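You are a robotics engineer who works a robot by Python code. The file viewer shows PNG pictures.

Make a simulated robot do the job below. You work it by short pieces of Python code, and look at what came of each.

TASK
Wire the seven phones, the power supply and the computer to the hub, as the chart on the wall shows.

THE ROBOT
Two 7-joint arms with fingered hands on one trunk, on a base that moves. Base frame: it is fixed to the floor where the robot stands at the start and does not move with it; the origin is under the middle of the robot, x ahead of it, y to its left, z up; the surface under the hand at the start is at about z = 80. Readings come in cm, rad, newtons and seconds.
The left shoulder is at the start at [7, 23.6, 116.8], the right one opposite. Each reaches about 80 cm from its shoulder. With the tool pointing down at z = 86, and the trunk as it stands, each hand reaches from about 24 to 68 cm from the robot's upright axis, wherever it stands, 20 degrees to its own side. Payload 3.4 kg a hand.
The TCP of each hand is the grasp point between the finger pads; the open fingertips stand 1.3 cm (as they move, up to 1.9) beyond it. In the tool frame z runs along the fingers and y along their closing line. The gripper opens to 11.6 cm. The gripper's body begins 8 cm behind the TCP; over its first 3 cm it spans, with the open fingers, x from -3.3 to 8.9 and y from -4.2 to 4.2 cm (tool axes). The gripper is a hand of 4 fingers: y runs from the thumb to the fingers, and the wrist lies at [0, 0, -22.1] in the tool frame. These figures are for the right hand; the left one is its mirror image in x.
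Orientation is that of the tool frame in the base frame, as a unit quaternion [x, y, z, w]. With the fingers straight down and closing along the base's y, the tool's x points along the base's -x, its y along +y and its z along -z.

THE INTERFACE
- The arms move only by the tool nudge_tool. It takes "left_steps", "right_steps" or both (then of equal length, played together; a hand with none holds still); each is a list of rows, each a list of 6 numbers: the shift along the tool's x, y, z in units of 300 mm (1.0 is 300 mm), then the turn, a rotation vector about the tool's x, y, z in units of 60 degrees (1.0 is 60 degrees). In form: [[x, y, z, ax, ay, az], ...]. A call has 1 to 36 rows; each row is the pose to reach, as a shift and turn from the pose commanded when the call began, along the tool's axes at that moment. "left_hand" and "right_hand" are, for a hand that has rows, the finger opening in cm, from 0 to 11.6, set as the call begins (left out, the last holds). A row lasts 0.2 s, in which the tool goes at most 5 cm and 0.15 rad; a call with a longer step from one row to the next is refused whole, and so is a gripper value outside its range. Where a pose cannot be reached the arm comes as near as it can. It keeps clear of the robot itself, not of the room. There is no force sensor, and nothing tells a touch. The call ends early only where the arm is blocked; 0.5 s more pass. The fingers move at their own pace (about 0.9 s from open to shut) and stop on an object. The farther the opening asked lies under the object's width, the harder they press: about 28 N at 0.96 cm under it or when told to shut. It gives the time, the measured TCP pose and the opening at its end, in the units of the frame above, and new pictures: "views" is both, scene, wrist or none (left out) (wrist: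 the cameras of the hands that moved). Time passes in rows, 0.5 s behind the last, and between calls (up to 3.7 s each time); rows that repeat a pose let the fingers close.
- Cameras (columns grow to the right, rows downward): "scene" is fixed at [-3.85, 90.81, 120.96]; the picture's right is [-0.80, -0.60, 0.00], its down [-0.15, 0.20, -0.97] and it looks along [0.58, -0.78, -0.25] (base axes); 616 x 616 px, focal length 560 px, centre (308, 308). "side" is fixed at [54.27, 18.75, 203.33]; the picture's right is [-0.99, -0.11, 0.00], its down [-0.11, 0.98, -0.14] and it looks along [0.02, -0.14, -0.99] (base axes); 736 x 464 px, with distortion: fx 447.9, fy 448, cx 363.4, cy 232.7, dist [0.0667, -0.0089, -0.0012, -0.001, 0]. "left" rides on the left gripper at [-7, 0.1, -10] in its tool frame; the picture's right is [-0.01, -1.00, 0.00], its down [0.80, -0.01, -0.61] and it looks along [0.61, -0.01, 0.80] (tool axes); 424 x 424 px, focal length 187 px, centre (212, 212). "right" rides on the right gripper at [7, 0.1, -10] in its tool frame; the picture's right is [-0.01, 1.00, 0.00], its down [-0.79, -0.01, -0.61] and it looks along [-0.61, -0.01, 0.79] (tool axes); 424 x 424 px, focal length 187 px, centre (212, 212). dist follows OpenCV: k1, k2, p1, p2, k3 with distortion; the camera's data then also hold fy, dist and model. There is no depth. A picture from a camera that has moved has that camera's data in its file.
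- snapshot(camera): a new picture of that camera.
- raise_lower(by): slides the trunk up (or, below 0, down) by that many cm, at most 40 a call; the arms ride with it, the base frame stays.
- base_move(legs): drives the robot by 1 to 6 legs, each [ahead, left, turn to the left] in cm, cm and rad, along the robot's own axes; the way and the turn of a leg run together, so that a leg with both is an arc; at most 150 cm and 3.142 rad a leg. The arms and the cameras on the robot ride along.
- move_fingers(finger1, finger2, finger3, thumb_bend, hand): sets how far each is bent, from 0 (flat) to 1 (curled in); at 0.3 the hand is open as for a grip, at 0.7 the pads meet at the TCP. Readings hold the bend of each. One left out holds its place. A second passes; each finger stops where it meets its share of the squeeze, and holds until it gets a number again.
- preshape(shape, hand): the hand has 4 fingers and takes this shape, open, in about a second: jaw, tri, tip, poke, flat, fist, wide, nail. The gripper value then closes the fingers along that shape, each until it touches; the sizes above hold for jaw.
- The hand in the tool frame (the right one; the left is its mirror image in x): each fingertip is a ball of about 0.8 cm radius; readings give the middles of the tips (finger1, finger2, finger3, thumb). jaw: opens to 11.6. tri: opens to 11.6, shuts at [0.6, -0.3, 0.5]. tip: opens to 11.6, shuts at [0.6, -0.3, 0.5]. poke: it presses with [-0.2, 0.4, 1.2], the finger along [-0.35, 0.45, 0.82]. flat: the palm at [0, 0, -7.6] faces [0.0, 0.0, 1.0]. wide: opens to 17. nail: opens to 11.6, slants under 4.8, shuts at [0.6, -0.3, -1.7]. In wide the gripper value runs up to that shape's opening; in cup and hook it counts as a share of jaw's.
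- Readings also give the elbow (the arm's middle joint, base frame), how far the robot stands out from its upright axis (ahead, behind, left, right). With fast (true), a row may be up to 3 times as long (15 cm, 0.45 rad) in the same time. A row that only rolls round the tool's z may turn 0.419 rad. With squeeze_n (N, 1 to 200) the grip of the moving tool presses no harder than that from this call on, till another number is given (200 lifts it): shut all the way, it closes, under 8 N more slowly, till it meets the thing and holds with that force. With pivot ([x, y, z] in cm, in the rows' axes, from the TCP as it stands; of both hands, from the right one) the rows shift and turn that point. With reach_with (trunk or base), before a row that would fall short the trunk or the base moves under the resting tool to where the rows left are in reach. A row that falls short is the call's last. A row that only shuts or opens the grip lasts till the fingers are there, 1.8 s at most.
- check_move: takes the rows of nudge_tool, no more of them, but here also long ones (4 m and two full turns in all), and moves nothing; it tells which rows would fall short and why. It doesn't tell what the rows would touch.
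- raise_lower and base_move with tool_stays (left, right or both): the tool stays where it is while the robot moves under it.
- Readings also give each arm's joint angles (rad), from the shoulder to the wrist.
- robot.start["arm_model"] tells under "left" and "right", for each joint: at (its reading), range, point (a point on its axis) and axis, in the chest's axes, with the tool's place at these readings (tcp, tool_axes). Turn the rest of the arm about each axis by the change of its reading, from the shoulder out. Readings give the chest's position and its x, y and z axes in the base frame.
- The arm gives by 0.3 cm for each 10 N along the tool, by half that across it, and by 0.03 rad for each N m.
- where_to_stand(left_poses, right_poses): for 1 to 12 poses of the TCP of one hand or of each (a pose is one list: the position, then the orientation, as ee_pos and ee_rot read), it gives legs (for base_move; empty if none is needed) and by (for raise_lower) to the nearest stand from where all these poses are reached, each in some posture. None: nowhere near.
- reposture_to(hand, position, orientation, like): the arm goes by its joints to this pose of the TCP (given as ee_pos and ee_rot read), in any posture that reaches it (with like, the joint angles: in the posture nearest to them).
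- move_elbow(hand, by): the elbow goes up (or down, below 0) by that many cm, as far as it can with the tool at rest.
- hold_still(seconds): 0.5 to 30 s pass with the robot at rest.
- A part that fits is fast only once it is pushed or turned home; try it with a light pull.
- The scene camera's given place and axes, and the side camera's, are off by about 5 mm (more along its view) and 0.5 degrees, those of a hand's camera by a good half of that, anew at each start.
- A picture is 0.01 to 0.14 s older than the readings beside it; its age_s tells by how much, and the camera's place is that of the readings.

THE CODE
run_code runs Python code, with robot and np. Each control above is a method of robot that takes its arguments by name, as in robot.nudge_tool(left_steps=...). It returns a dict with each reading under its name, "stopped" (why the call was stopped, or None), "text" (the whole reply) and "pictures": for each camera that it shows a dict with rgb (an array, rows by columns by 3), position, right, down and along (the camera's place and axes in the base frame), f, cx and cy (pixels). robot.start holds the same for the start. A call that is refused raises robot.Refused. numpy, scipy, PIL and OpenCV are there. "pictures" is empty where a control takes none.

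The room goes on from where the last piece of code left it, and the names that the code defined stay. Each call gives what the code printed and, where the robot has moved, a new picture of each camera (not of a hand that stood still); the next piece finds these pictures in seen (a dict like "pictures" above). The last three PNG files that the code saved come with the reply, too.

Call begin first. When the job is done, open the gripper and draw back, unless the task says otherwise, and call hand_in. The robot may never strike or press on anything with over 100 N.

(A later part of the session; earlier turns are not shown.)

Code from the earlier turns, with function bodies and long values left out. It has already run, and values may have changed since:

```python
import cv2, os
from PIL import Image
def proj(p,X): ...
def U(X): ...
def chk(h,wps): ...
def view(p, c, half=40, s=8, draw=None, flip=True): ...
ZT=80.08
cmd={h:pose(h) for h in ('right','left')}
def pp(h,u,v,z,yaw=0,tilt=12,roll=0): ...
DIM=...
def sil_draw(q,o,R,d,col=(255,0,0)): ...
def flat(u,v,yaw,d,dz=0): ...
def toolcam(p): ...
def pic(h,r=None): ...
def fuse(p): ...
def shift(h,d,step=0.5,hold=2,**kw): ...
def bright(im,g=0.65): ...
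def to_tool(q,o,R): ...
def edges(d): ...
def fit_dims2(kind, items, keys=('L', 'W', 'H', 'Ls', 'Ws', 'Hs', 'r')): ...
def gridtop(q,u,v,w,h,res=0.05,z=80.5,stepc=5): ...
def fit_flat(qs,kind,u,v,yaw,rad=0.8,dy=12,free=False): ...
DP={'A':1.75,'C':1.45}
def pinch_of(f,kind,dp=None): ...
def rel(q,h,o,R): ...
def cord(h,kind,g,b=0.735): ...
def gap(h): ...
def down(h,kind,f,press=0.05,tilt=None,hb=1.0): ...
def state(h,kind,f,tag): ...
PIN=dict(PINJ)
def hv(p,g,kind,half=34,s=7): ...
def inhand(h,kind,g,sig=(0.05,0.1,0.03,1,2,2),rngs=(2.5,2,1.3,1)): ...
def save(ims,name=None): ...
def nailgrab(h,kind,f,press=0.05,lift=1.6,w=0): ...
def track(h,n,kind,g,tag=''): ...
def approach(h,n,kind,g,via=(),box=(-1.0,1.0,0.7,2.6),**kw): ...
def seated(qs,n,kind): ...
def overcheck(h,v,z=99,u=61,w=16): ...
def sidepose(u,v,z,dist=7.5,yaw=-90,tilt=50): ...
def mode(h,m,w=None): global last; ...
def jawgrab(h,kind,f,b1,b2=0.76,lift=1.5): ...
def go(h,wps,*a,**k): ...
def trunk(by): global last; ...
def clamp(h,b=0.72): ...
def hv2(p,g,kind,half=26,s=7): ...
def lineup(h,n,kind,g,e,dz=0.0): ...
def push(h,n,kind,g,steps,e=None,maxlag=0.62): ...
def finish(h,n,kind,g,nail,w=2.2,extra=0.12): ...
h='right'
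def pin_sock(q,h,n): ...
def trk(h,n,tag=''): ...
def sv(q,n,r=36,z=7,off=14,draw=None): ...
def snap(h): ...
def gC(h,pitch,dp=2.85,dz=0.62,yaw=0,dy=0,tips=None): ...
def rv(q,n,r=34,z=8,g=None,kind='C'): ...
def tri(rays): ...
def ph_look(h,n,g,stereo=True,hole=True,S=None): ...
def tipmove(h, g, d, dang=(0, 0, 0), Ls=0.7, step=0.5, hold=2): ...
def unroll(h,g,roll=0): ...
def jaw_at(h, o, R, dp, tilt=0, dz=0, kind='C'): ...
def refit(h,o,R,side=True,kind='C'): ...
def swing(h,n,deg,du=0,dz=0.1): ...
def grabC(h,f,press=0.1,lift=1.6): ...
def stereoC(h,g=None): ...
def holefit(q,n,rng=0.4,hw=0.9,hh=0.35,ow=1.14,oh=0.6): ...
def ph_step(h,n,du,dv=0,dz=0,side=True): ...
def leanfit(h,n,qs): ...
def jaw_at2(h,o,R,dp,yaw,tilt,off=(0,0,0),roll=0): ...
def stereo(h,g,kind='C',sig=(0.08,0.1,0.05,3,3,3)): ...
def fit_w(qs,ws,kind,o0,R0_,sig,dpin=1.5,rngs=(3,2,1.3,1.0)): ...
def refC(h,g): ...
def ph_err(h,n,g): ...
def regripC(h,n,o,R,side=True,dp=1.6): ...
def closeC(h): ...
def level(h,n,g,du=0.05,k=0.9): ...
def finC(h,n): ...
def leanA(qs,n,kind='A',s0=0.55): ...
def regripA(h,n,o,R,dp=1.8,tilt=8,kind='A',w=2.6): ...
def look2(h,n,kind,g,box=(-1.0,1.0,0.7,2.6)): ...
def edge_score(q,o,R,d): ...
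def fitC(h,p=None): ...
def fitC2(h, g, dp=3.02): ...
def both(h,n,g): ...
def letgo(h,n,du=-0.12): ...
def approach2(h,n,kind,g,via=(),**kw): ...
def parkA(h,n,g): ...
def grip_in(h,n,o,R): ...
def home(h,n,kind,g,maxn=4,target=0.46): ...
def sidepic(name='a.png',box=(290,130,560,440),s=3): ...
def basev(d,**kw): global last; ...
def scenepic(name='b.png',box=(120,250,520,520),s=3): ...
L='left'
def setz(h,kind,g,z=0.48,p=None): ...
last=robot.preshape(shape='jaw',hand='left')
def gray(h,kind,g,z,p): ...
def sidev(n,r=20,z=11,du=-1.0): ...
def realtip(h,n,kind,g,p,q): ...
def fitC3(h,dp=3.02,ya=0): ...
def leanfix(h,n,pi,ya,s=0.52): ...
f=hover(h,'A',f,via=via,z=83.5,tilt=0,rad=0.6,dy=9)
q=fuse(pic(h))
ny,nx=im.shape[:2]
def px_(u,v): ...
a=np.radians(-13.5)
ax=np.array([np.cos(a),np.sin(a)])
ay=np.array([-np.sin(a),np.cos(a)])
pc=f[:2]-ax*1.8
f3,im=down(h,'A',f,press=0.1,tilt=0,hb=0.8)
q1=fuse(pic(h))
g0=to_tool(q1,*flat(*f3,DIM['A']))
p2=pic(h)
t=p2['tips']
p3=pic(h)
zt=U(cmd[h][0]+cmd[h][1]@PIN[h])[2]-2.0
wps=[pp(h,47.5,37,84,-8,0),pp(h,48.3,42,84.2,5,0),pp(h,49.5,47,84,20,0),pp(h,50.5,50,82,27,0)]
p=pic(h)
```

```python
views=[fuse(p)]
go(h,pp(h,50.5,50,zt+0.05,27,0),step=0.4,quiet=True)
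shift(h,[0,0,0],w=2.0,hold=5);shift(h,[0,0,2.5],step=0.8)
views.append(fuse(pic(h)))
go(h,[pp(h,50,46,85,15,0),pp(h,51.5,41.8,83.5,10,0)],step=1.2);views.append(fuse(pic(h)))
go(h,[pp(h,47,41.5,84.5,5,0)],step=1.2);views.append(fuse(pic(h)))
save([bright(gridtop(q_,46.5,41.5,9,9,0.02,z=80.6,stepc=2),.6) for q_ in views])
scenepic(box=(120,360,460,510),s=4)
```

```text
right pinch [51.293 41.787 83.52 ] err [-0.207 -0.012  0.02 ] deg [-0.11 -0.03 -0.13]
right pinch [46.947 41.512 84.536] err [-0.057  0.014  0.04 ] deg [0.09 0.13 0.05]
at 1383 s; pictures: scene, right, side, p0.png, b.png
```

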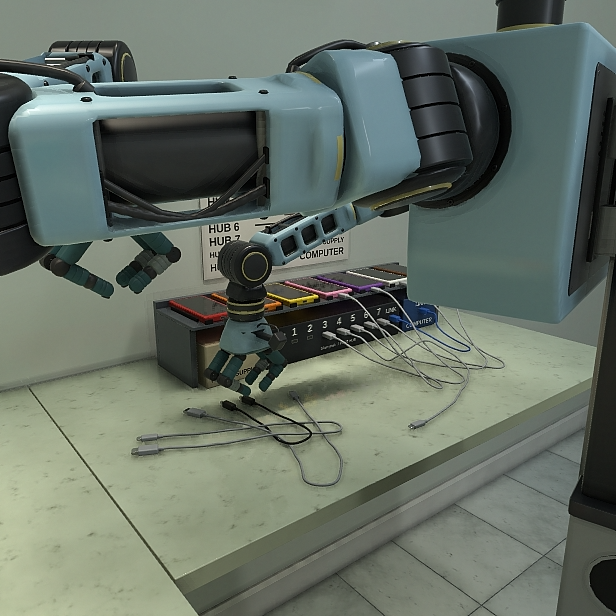

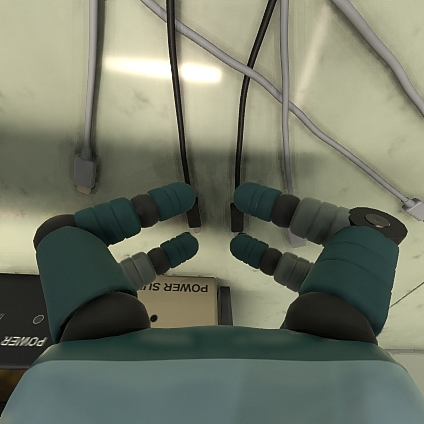

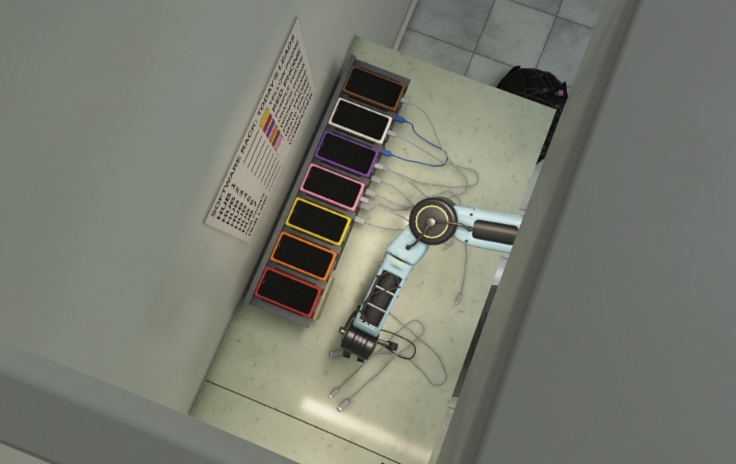

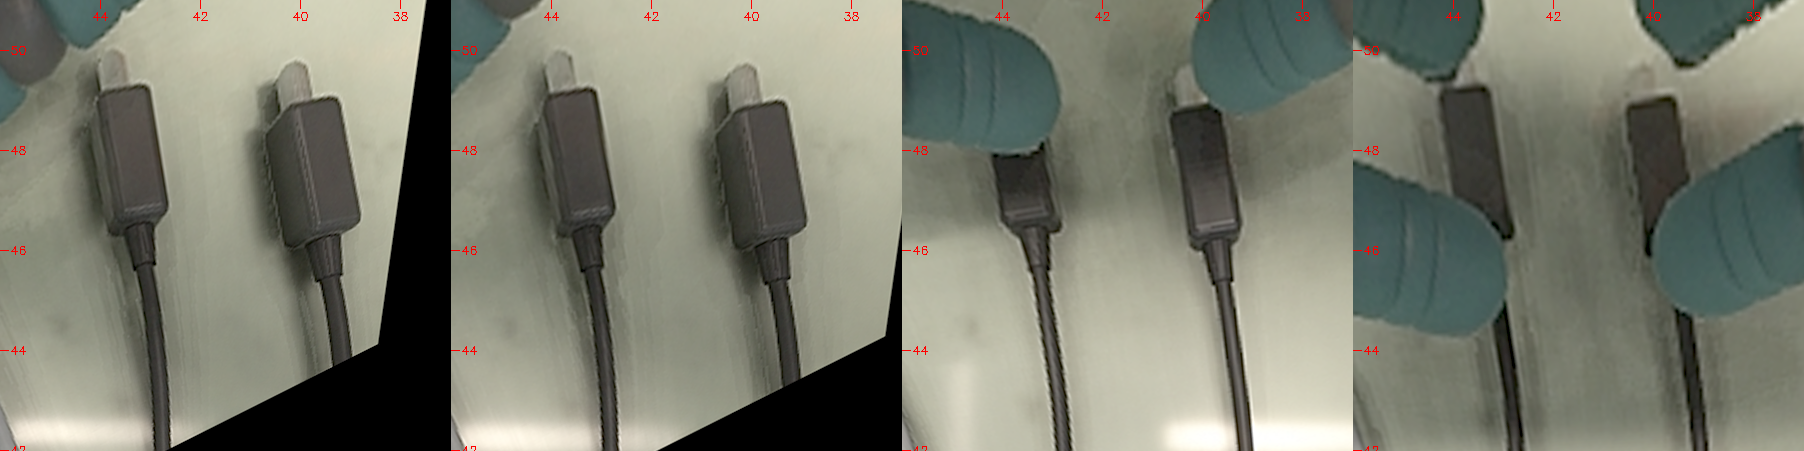

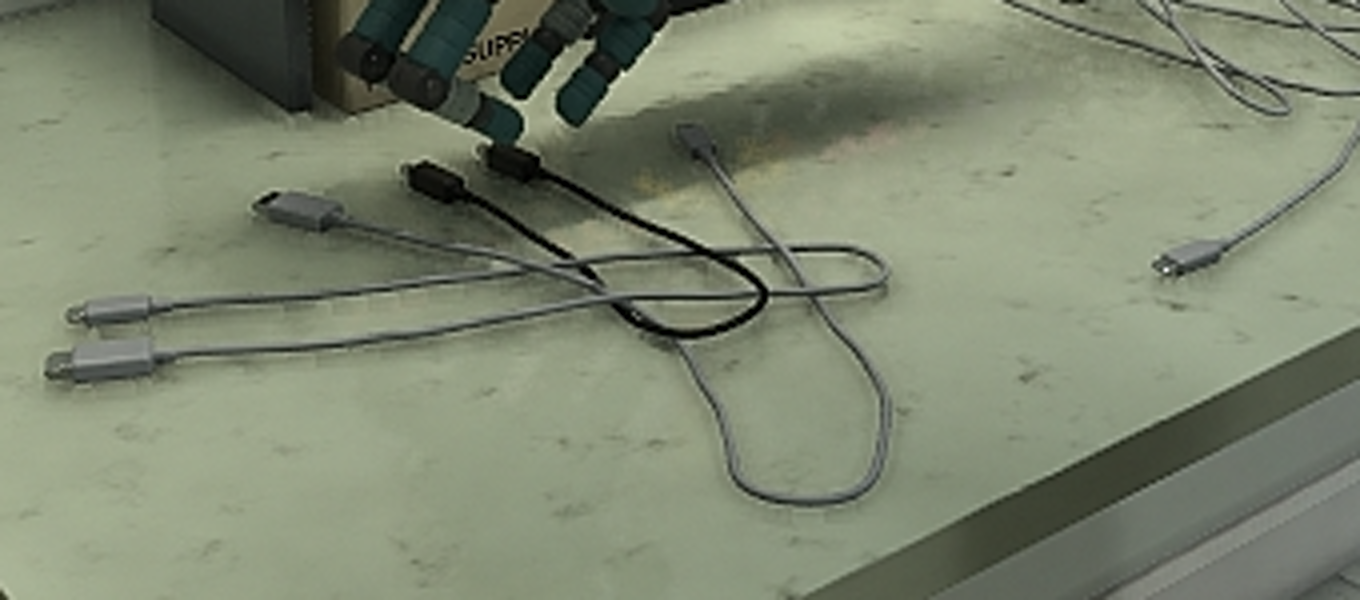

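```python
_edges0=edges
def edges(d):
    E=_edges0(d)
    if not d.get('round'): return E
    keep=E[5]==0;E=[list(a[keep]) for a in E];I=np.eye(3);r=d['Ws']/2
    for s in (-1,1):
        for t in (-1,1):
            for lst,val in zip(E,(np.array([0.,0,0]),np.array([d['Ls']-d['cl'],0,0]),s*I[1],t*I[2],r,1)): lst.append(val)
    rr=r-d['cw']
    for s in (-1,1):
        for lst,val in zip(E,(np.array([d['Ls'],-0.1,s*rr]),np.array([d['Ls'],0.1,s*rr]),I[0],s*I[2],0,1)): lst.append(val)
    return [np.array(a) for a in E]
DIM['D']=dict(L=2.4,W=1.0,H=1.0,Ls=0.9,Ws=0.52,Hs=0.52,r=0.13,cl=0.15,ch=0.1,cw=0.1,round=True)
fl_=(48.85,43.65,7);fr_=(48.6,40.1,7)
items=[(views[0],fl_),(views[0],fr_),(views[1],fl_),(views[1],fr_),(views[2],fr_)]
dd,ps=fit_dims2('D',items,keys=('L','W','H','Ls','Ws','r'))
DIM['D']=dd;dd['Hs']=dd['Ws']
print([U(o).round(2) for o,R in ps])
save([bright(view(q_,proj(q_,o-R[:,0]*0.8)[0],48,4,sil_draw(q_,o,R,dd)),.6) for (q_,_),(o,R) in zip(items,ps)])
```

```text
D {'L': 2.531, 'W': 1.019, 'H': 1.111, 'Ls': 0.933, 'Ws': 0.546, 'Hs': 0.52, 'r': 0.177, 'cl': 0.15, 'ch': 0.1, 'cw': 0.1, 'round': 1.0} mean dz 0.022
[array([48.93, 43.66, 80.65]), array([48.72, 40.04, 80.62]), array([48.86, 43.75, 80.74]), array([48.65, 40.1 , 80.67]), array([48.65, 40.16, 80.61])]
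at 1383 s; pictures: p1.png
```

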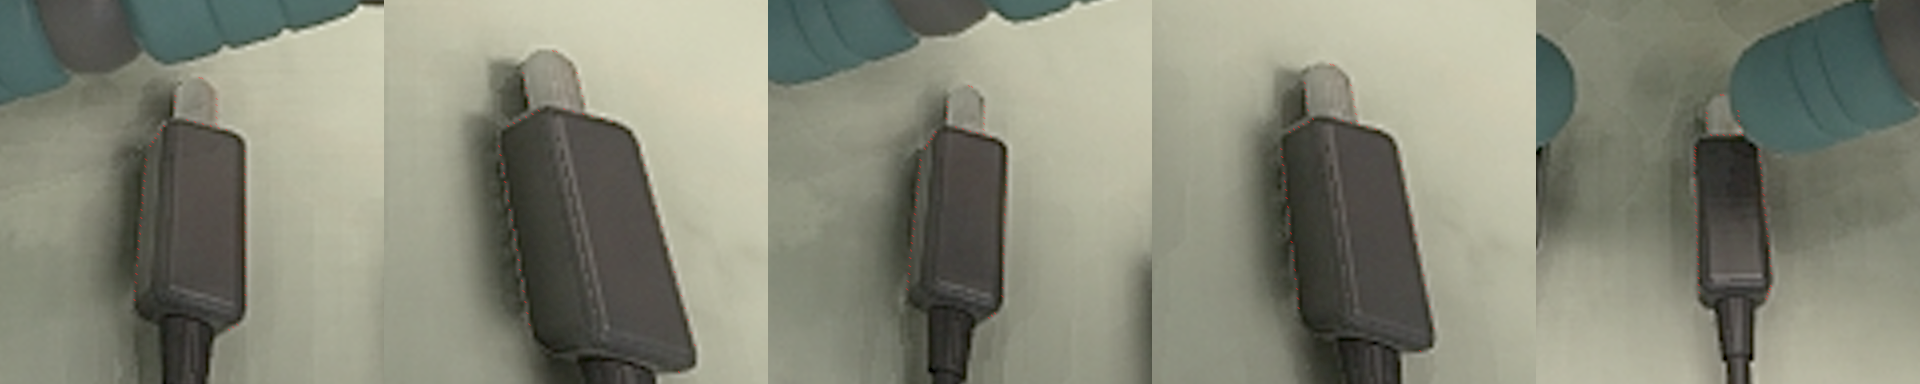

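```python
DIM['D'].update(W=1.04,H=1.06,r=0.16);DP['D']=-0.62
f=np.array([48.66,40.1,7.0])
print(chk(h,[pp(h,46,36,85,-20,0),pp(h,40,28,85,-50,0),pp(h,29,20,81,-80,0)]))
shift(h,[0,0,0],w=1.7,hold=5)
go(h,pp(h,*pinch_of(f,'D'),83,f[2],0),step=0.8)
def cage(h,kind,f,lift=2.0):
    f3,im=down(h,kind,f,press=0.1,tilt=0,hb=0.8);print(f3)
    q1=fuse(pic(h));g0=to_tool(q1,*flat(*f3,DIM[kind]))
    shift(h,[0,0,0],w=0,squeeze_n=5,hold=6);p2=pic(h);t=p2['tips'];print('gaps',round(t[1,1]-t[2,1]-1.6,2),round(t[0,1]-t[3,1]-1.6,2))
    zt=U(cmd[h][0]+cmd[h][1]@PIN[h])[2]
    shift(h,[0,0,lift],step=0.7);p3=pic(h)
    save([bright(view(p_,(212,215),50,6,sil_draw(toolcam(p_),*g0,DIM[kind])),.65) for p_ in (q1,p2,p3)]);return g0,zt
g0,zt=cage(h,'D',f)
```

```text
every row is in reach
right fingertips at the last pose, as now bent (base frame): [[35.5, 15.1, 81.0], [35.1, 11.3, 81.0], [31.6, 11.6, 80.9], [31.9, 15.4, 80.9]]
right pinch [49.345 40.127 82.999] err [ 0.068 -0.042  0.   ] deg [ 0.22  0.04 -0.  ]
pinch in plug frame [ 0.71 -0.09  1.19] yaw 9.8
down [ 0.51 -0.17  0.23] read-cmd z 0.06
[48.712 40.143  9.892]
gaps -0.04 0.17
at 1390 s; pictures: scene, right, side, p2.png
```

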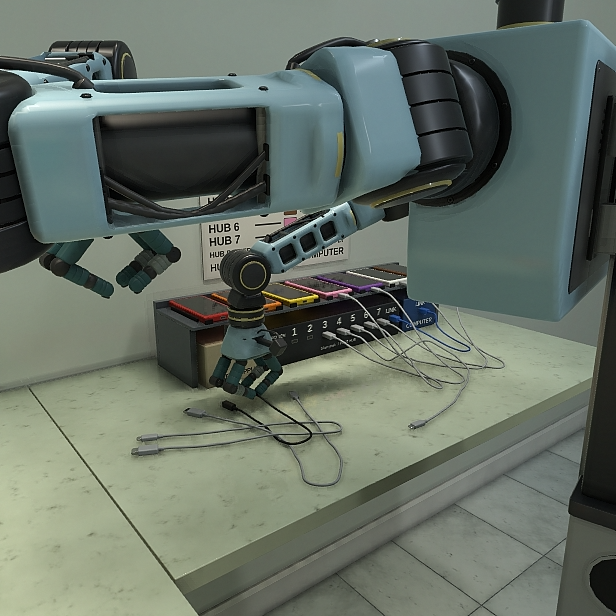

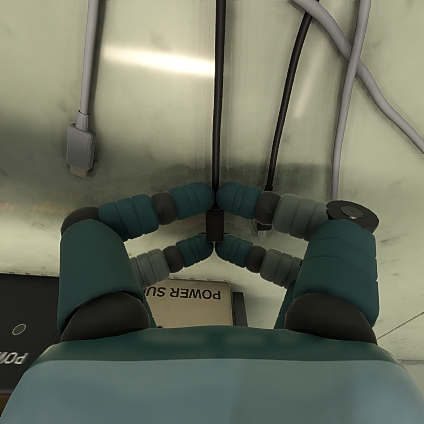

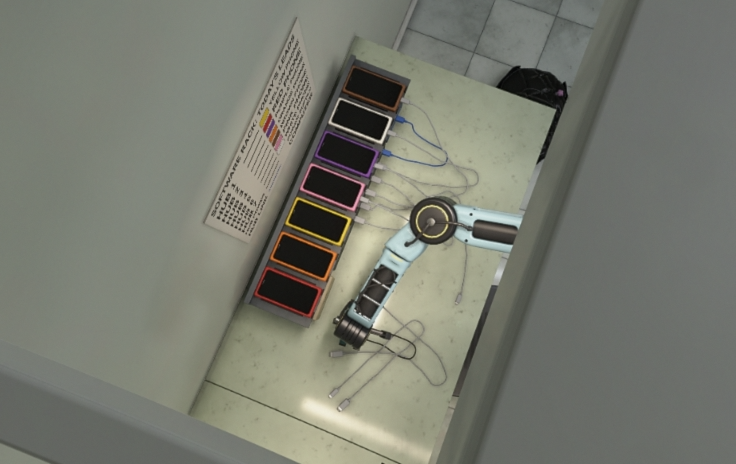

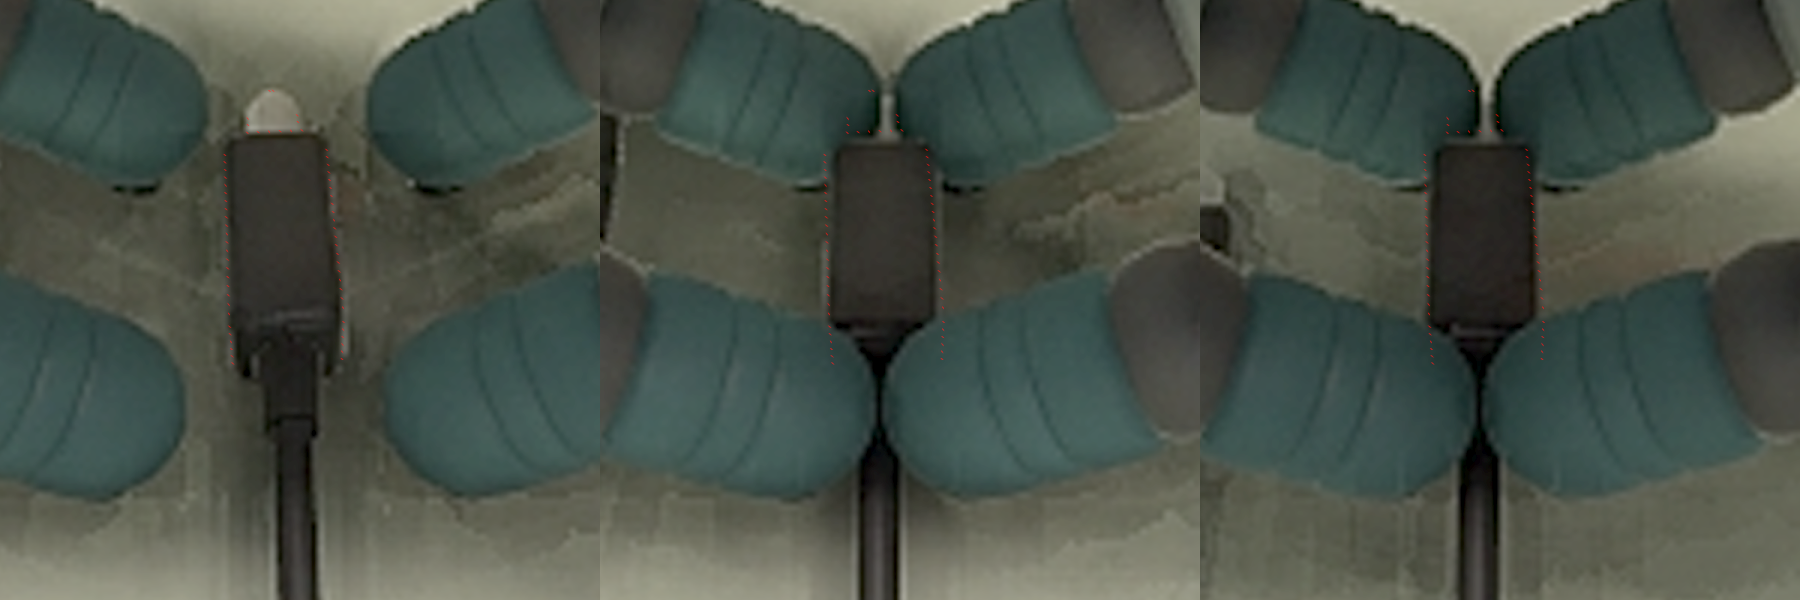

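```python
wps=[pp(h,47.8,38.5,86.5,-3,0),pp(h,45,31,88.5,-30,0),pp(h,38,24,87,-60,0),pp(h,31,20.5,84,-78,0),pp(h,29,20.3,82.5,-82,0)]
print(chk(h,wps));go(h,wps[:2],step=0.7,astep=0.07);go(h,wps[2:],step=0.7,astep=0.07)
scenepic(box=(120,360,500,510),s=4)
```

```text
every row is in reach
right fingertips at the last pose, as now bent (base frame): [[34.9, 15.5, 82.6], [34.3, 11.8, 82.7], [32.7, 12.0, 82.7], [33.2, 15.8, 82.6]]
right pinch [44.922 30.721 88.435] err [-0.076 -0.285 -0.07 ] deg [-0.13 -0.1   0.06]
right pinch [29.049 20.336 82.447] err [ 0.059  0.041 -0.05 ] deg [ 0.13 -0.22 -0.1 ]
at 1402 s; pictures: scene, right, side, b.png
```

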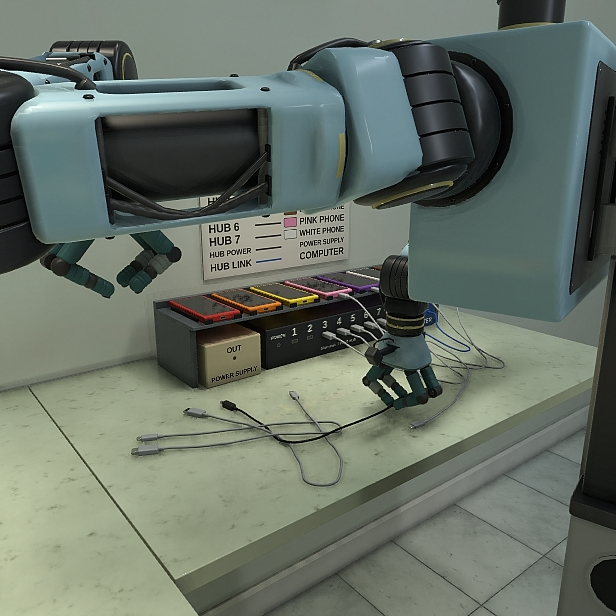

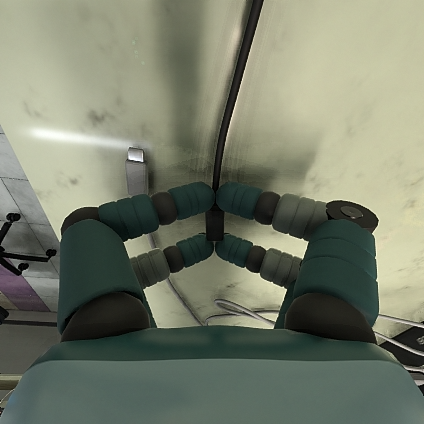

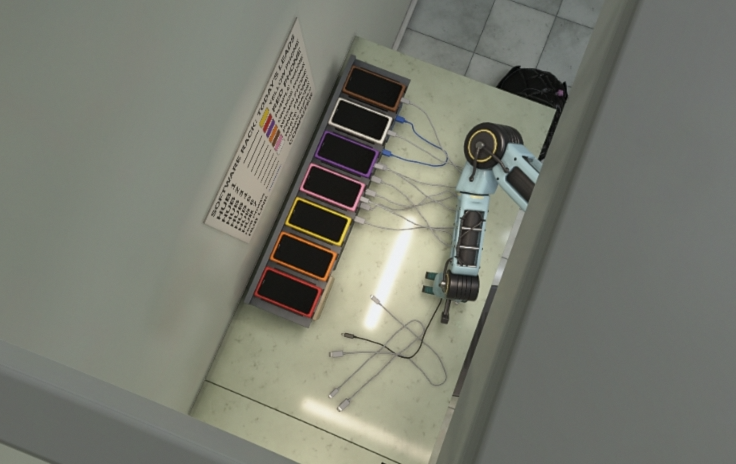

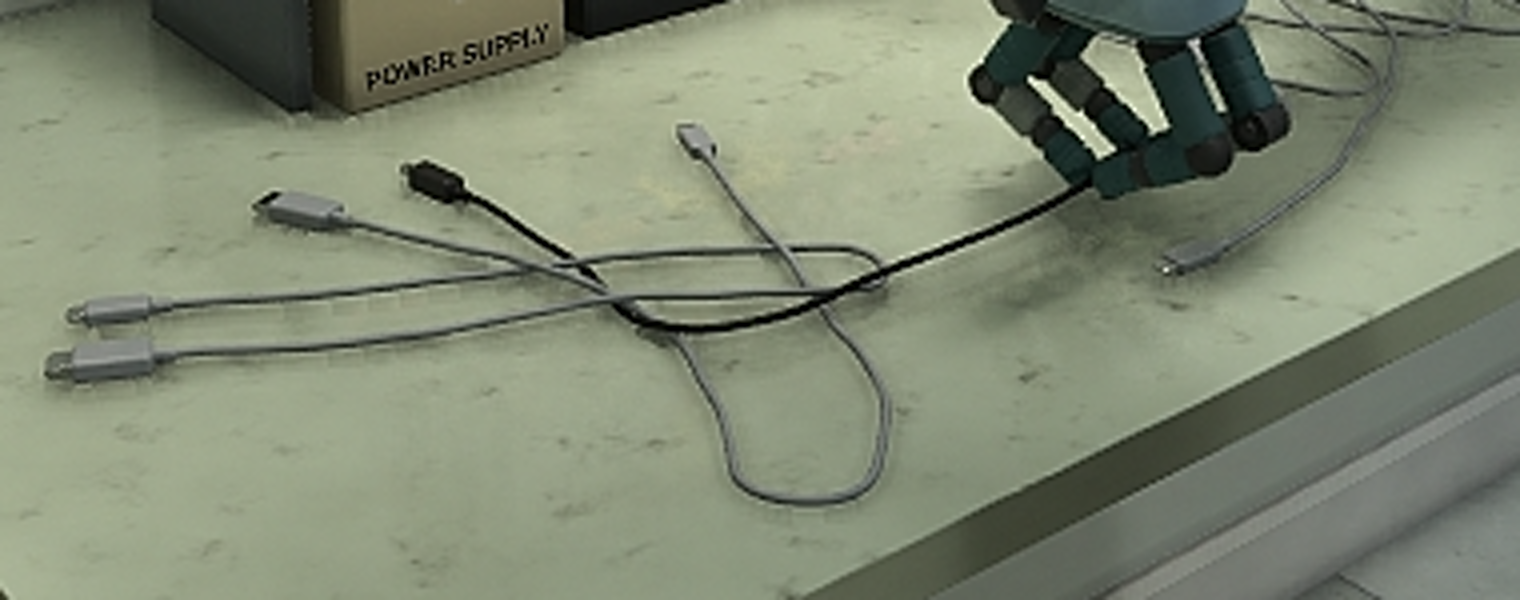

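```python
go(h,[pp(h,28.6,21.3,82.2,-72,0),pp(h,28.6,21.3,zt+0.08,-72,0)],step=0.4,astep=0.05)
shift(h,[0,0,0],w=1.9,hold=5);shift(h,[0,0,2.5],step=0.8)
wps=[pp(h,33,24,86,-50,0),pp(h,40,33,92,0,0)];print(chk(h,wps));go(h,wps,step=1.5,astep=0.12)
q=fuse(pic(h));Image.fromarray(bright(gridtop(q,35,36,40,22,0.035),.8)).save('a.png')
scenepic(box=(120,360,500,510),s=4)
```

```text
right pinch [28.604 21.296 80.777] err [ 0.006 -0.001 -0.079] deg [ 0.05  0.1  -0.13]
every row is in reach
right fingertips at the last pose, as now bent (base frame): [[44.1, 23.6, 92.1], [47.8, 22.7, 92.1], [46.8, 19.3, 92.2], [43.1, 20.3, 92.2]]
right pinch [39.973 33.116 91.933] err [-0.033  0.117 -0.06 ] deg [-0.14  0.21 -0.14]
at 1410 s; pictures: scene, right, side, a.png, b.png
```

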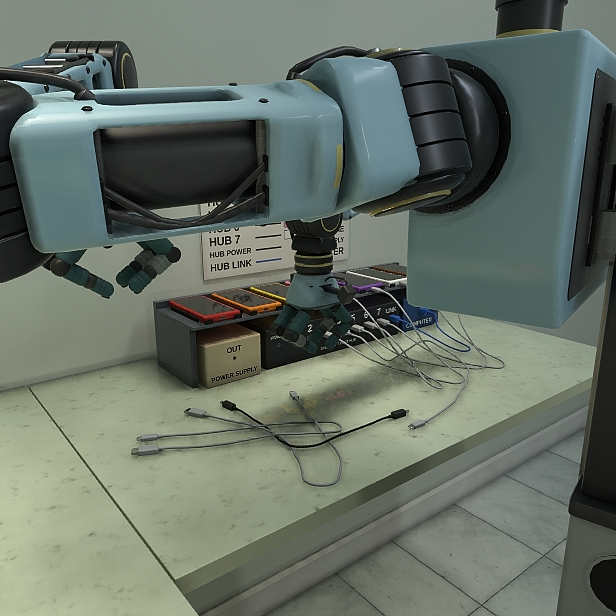

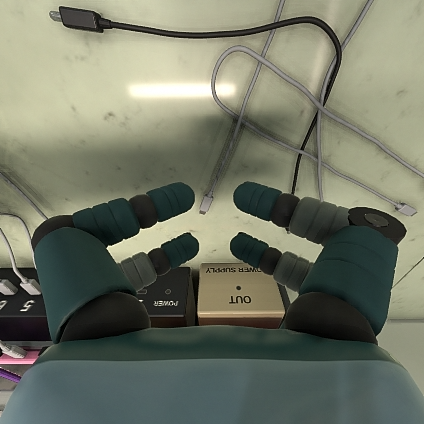

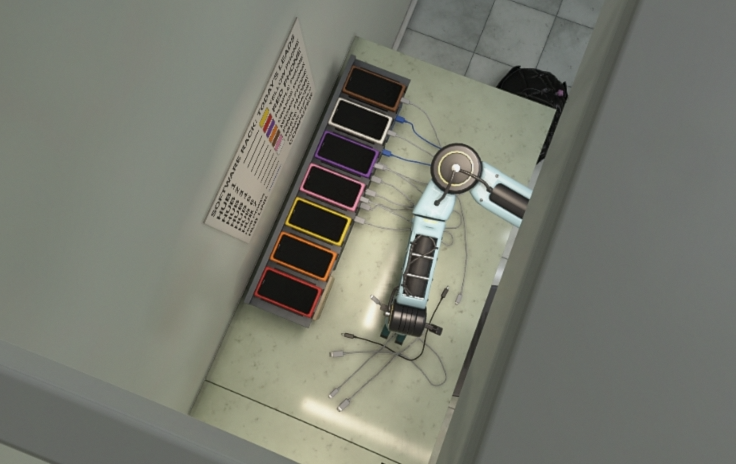

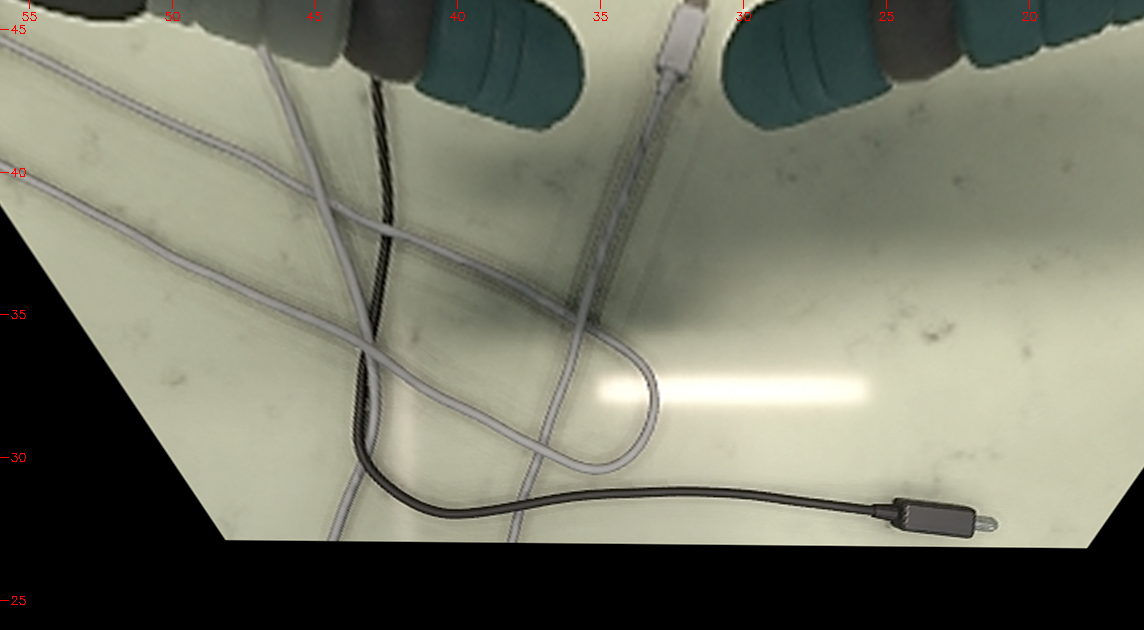

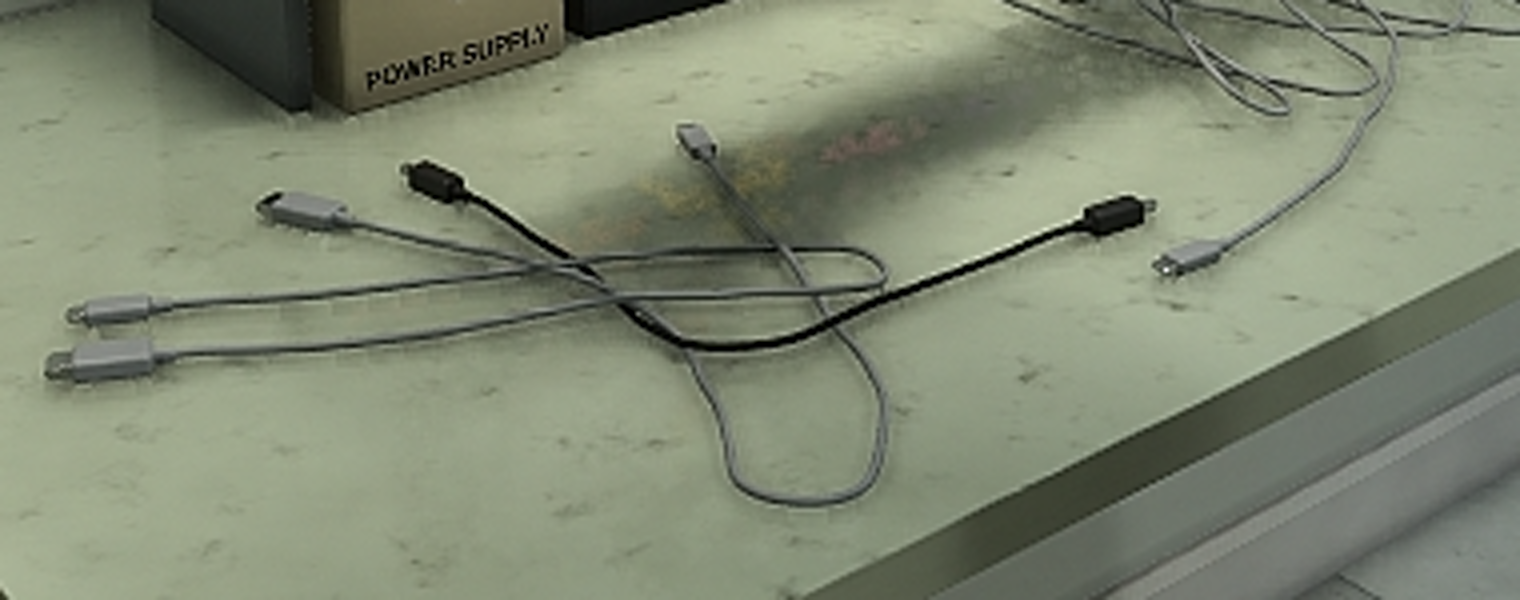

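```python
go(h,[pp(h,42,24,100,0,0),pp(h,44,17,103,0,0)],step=2.5)
basev(-13)
f=np.array([43.0,61.3,65.0]);DP['A']=-0.5
print(last['left_joint angles'])
# hand reversed on the plug: its rear pair at the shell
def cagepose(h,f,z,rev=False,dp=None):
    dp=DP['A'] if dp is None else dp
    if not rev: return pp(h,*pinch_of(f,'A',dp),z,f[2],0)
    return pp(h,*pinch_of(f,'A',dp+3.8),z,f[2]-180,0)
for rev in (False,True):
    y0=65-180*rev
    pre=[pp(L,38,58,95,y0*k/3,0) for k in (1,2,3)]
    wps=pre+[cagepose(L,f,80.8,rev)]+[cagepose(L,np.array(a[:3]),a[3],rev) for a in ((36,56,110,92),(29,46,170,99),(29,36,230,99),(35,27,280,94),(50,22.5,335,81))]
    print(rev,chk(L,wps)[:400])
```

```text
right pinch [ 43.995  16.943 102.827] err [ 0.001 -0.044 -0.18 ] deg [ 0.14 -0.21 -0.27]
base [  0.44  18.06 122.49] None
[1.243, 1.203, -1.007, 2.182, 1.627, -1.845, -0.888]
False every row is in reach
left fingertips at the last pose, as now bent (base frame): [[50.6, 9.3, 81.0], [53.5, 6.9, 81.1], [55.6, 9.3, 81.1], [52.7, 11.8, 81.0]]
True left hand would fall short: row 3, 4, 5 (row 3: joint 7 at its end (1 is at the shoulder); short by 0.3 cm and 0.192 rad; another posture of the arm reaches the last pose; with reach_with the robot looks for a place from which the rows are in reach)
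left fingertips at the last pose, as now bent (base frame): [[55.6, 9.3, 81.0], [52.7, 11.8, 81.1], [50.6, 9.3, 81.1], [53.5, 6.9, 81.0]]
at 1415 s; pictures: scene, right, left, side
```

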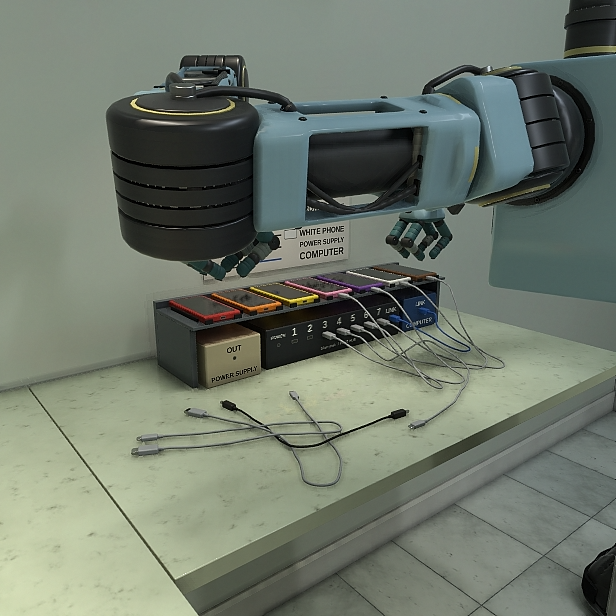

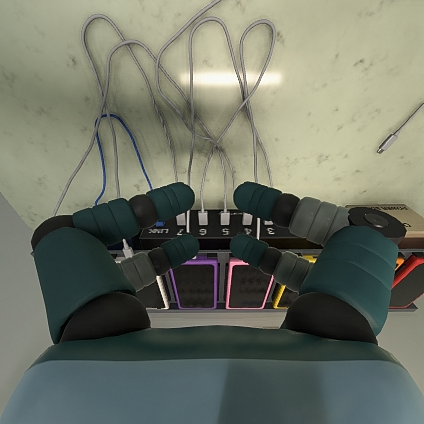

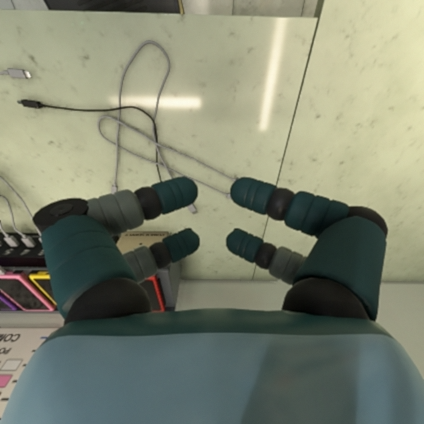

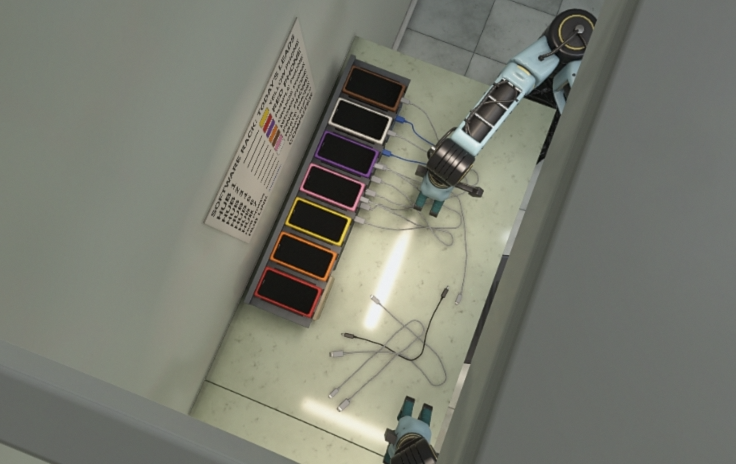

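```python
go(L,[pp(L,38,56,98,0,0),pp(L,41.5,58.3,88,-45,0)],step=2.5,astep=0.14);print(last['left_joint angles'],last['left_elbow'] if 'left_elbow' in last else [k for k in last])
go(L,[pp(L,41.5,58.3,88,-90,0)],step=2.5,astep=0.14);print(last['left_joint angles'])
q=fuse(pic(L));Image.fromarray(bright(gridtop(q,43,58,16,14,0.02),.8)).save('a.png')
```

```text
left pinch [41.24  58.607 88.074] err [-0.258  0.304  0.07 ] deg [-0.22  0.06 -0.17]
[1.012, 0.941, -1.244, 1.573, 1.251, -1.433, -2.033] [28.03, 61.66, 113.48]
left pinch [41.325 58.32  87.961] err [-0.182  0.02  -0.04 ] deg [-0.02  0.16  0.07]
[1.084, 0.899, -1.316, 1.492, 1.283, -1.415, -2.84]
at 1419 s; pictures: scene, left, side, a.png
```

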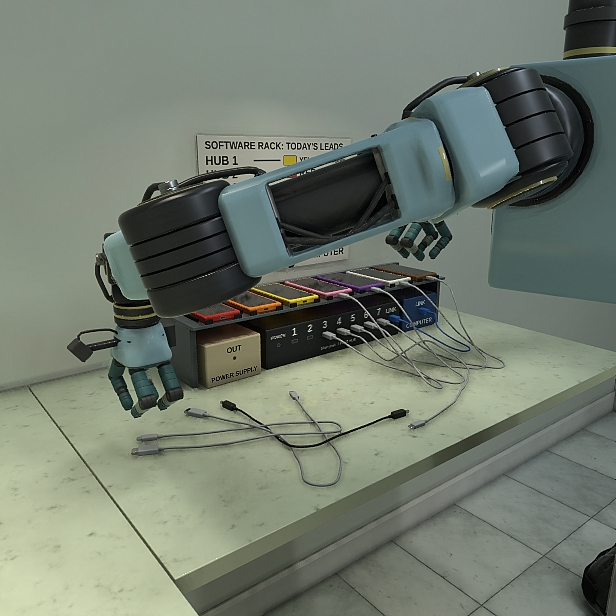

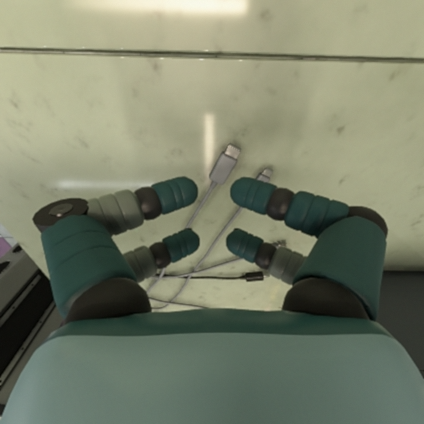

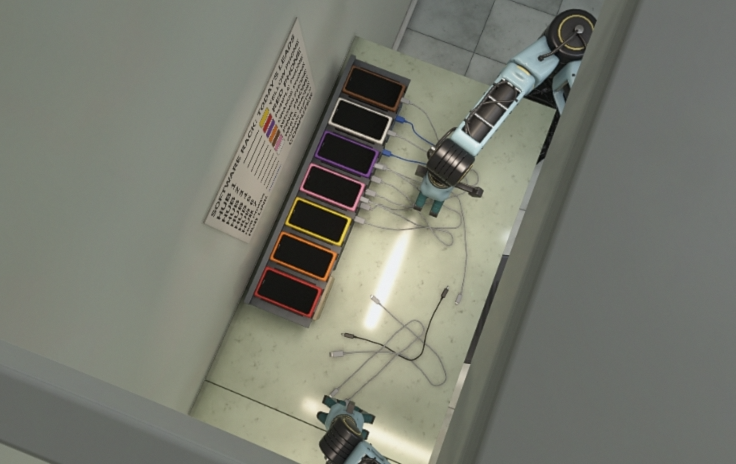

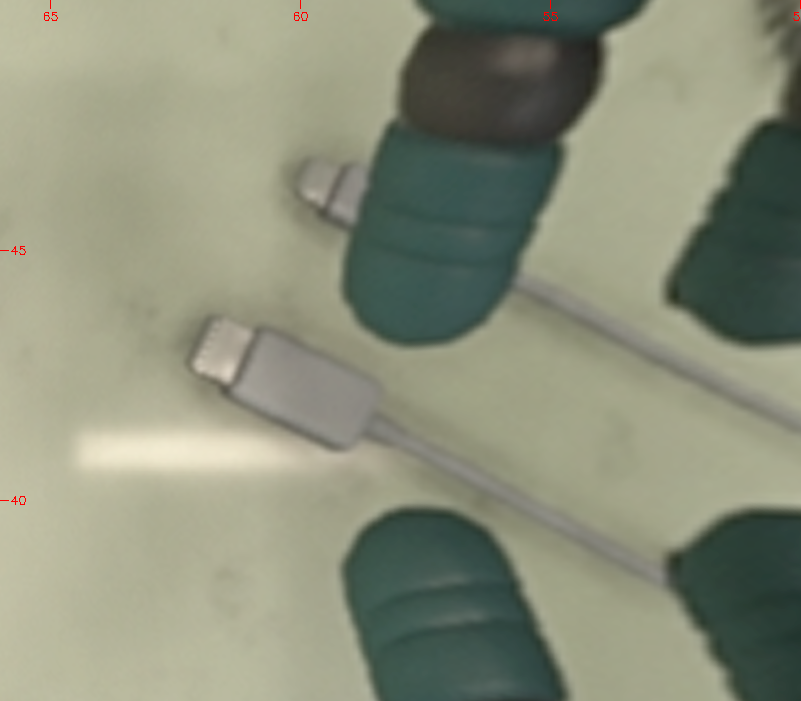

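```python
f,(o,R)=fit_flat([q],'A',42.9,61.1,63,rad=0.5,dy=6);print(f)
def cage_at(h,c,yaw,z):
    a=np.radians(yaw);return pp(h,c[0]+1.9*np.cos(a),c[1]+1.9*np.sin(a),z,yaw,0)
def cage_down(h,kind,f,yaw,xc=1.4,press=0.1):
    go(h,cage_at(h,pinch_of(f,kind,xc),yaw,82.0),step=0.8,quiet=True,blend=0.4)
    q=fuse(pic(h));f2,(o,R)=fit_flat([q],kind,*f,rad=0.4,dy=3);t,Rt=q['tcp'];mid=t+Rt@(PIN[h]*[0,1,1]);e=R.T@(mid-o);print('cage middle in plug',e.round(2),f2.round(2))
    t,Rc=cmd[h];zc=(t+Rc@PIN[h])[2];d=R@np.array([-xc-e[0],-e[1],0])*0.8;dz=ZT+0.8-(mid[2]+zc)/2
    go(h,[(t+d+[0,0,dz+0.3],Rc),(t+d+[0,0,dz-press],Rc)],step=0.3,quiet=True,blend=0)
    q1=fuse(pic(h));print('read-cmd z',(q1['tcp'][0]-cmd[h][0])[2].round(2));return f2,bright(view(q1,(212,215),50,6,sil_draw(q1,o,R,DIM[kind])),.75)
shift(L,[0,0,0],w=3.0,hold=5)
print(chk(L,[cage_at(L,pinch_of(f,'A',1.4),-99,84),cage_at(L,pinch_of(f,'A',1.4),-99,80.7)]))
go(L,cage_at(L,pinch_of(f,'A',1.4),-99,84),step=1.0,astep=0.08);print(last['left_joint angles'])
f,im=cage_down(L,'A',f,-99);save([im])
```

```text
[42.704 61.126 65.455]
every row is in reach
left fingertips at the last pose, as now bent (base frame): [[55.5, 49.0, 80.8], [54.0, 45.6, 80.7], [58.1, 43.7, 80.8], [59.7, 47.1, 80.8]]
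left pinch [41.846 58.106 84.076] err [0.029 0.133 0.08 ] deg [ 0.09 -0.24 -0.05]
[1.108, 0.838, -1.452, 1.389, 1.3, -1.29, -3.004]
cage middle in plug [-1.32  0.04  1.59] [42.72 60.99 60.71]
read-cmd z 0.1
at 1425 s; pictures: scene, left, side, p3.png
```

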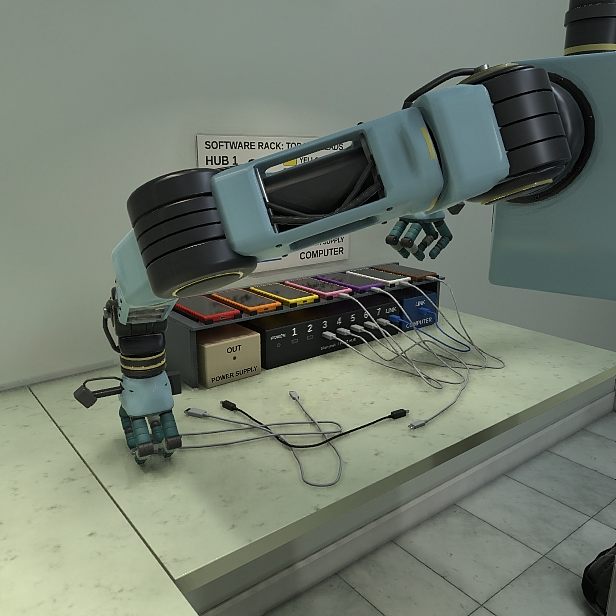

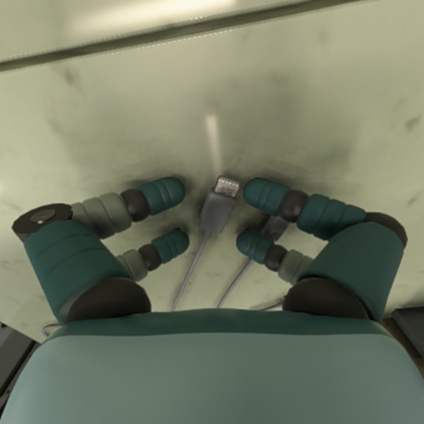

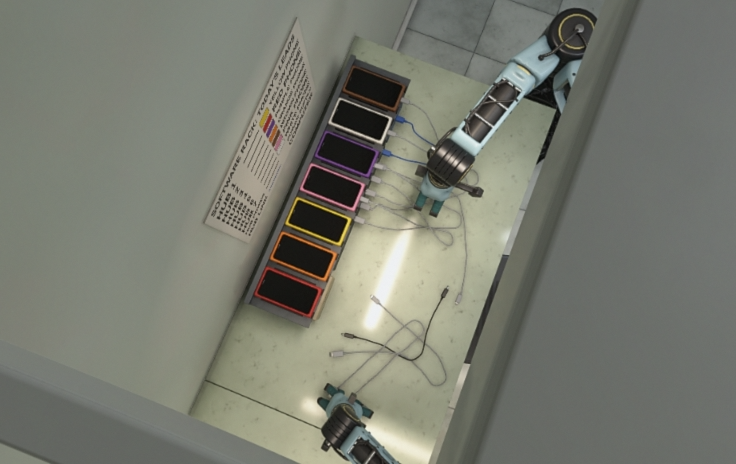

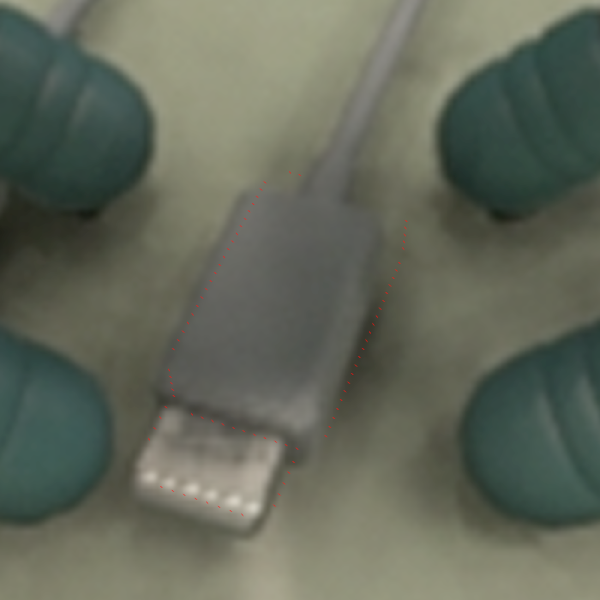

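```python
ims=[]
def gaps(h):
    t=np.array(last[h+'_fingertips']);return round(t[1,1]-t[2,1]-1.6,2),round(t[0,1]-t[3,1]-1.6,2)
shift(L,[0,0,0],w=0,squeeze_n=5,hold=8);ims.append(bright(view(pic(L),(212,215),50,6),.75));print(gaps(L))
shift(L,[0,0,0],w=2.0,hold=5);ims.append(bright(view(pic(L),(212,215),50,6),.75));print(gaps(L))
shift(L,[0,0,0],w=0,squeeze_n=5,hold=6);ims.append(bright(view(pic(L),(212,215),50,6),.75));print(gaps(L));save(ims)
```

```text
(np.float64(0.47), np.float64(1.13))
(np.float64(1.93), np.float64(1.88))
(np.float64(0.14), np.float64(1.06))
at 1431 s; pictures: scene, left, side, p4.png
```

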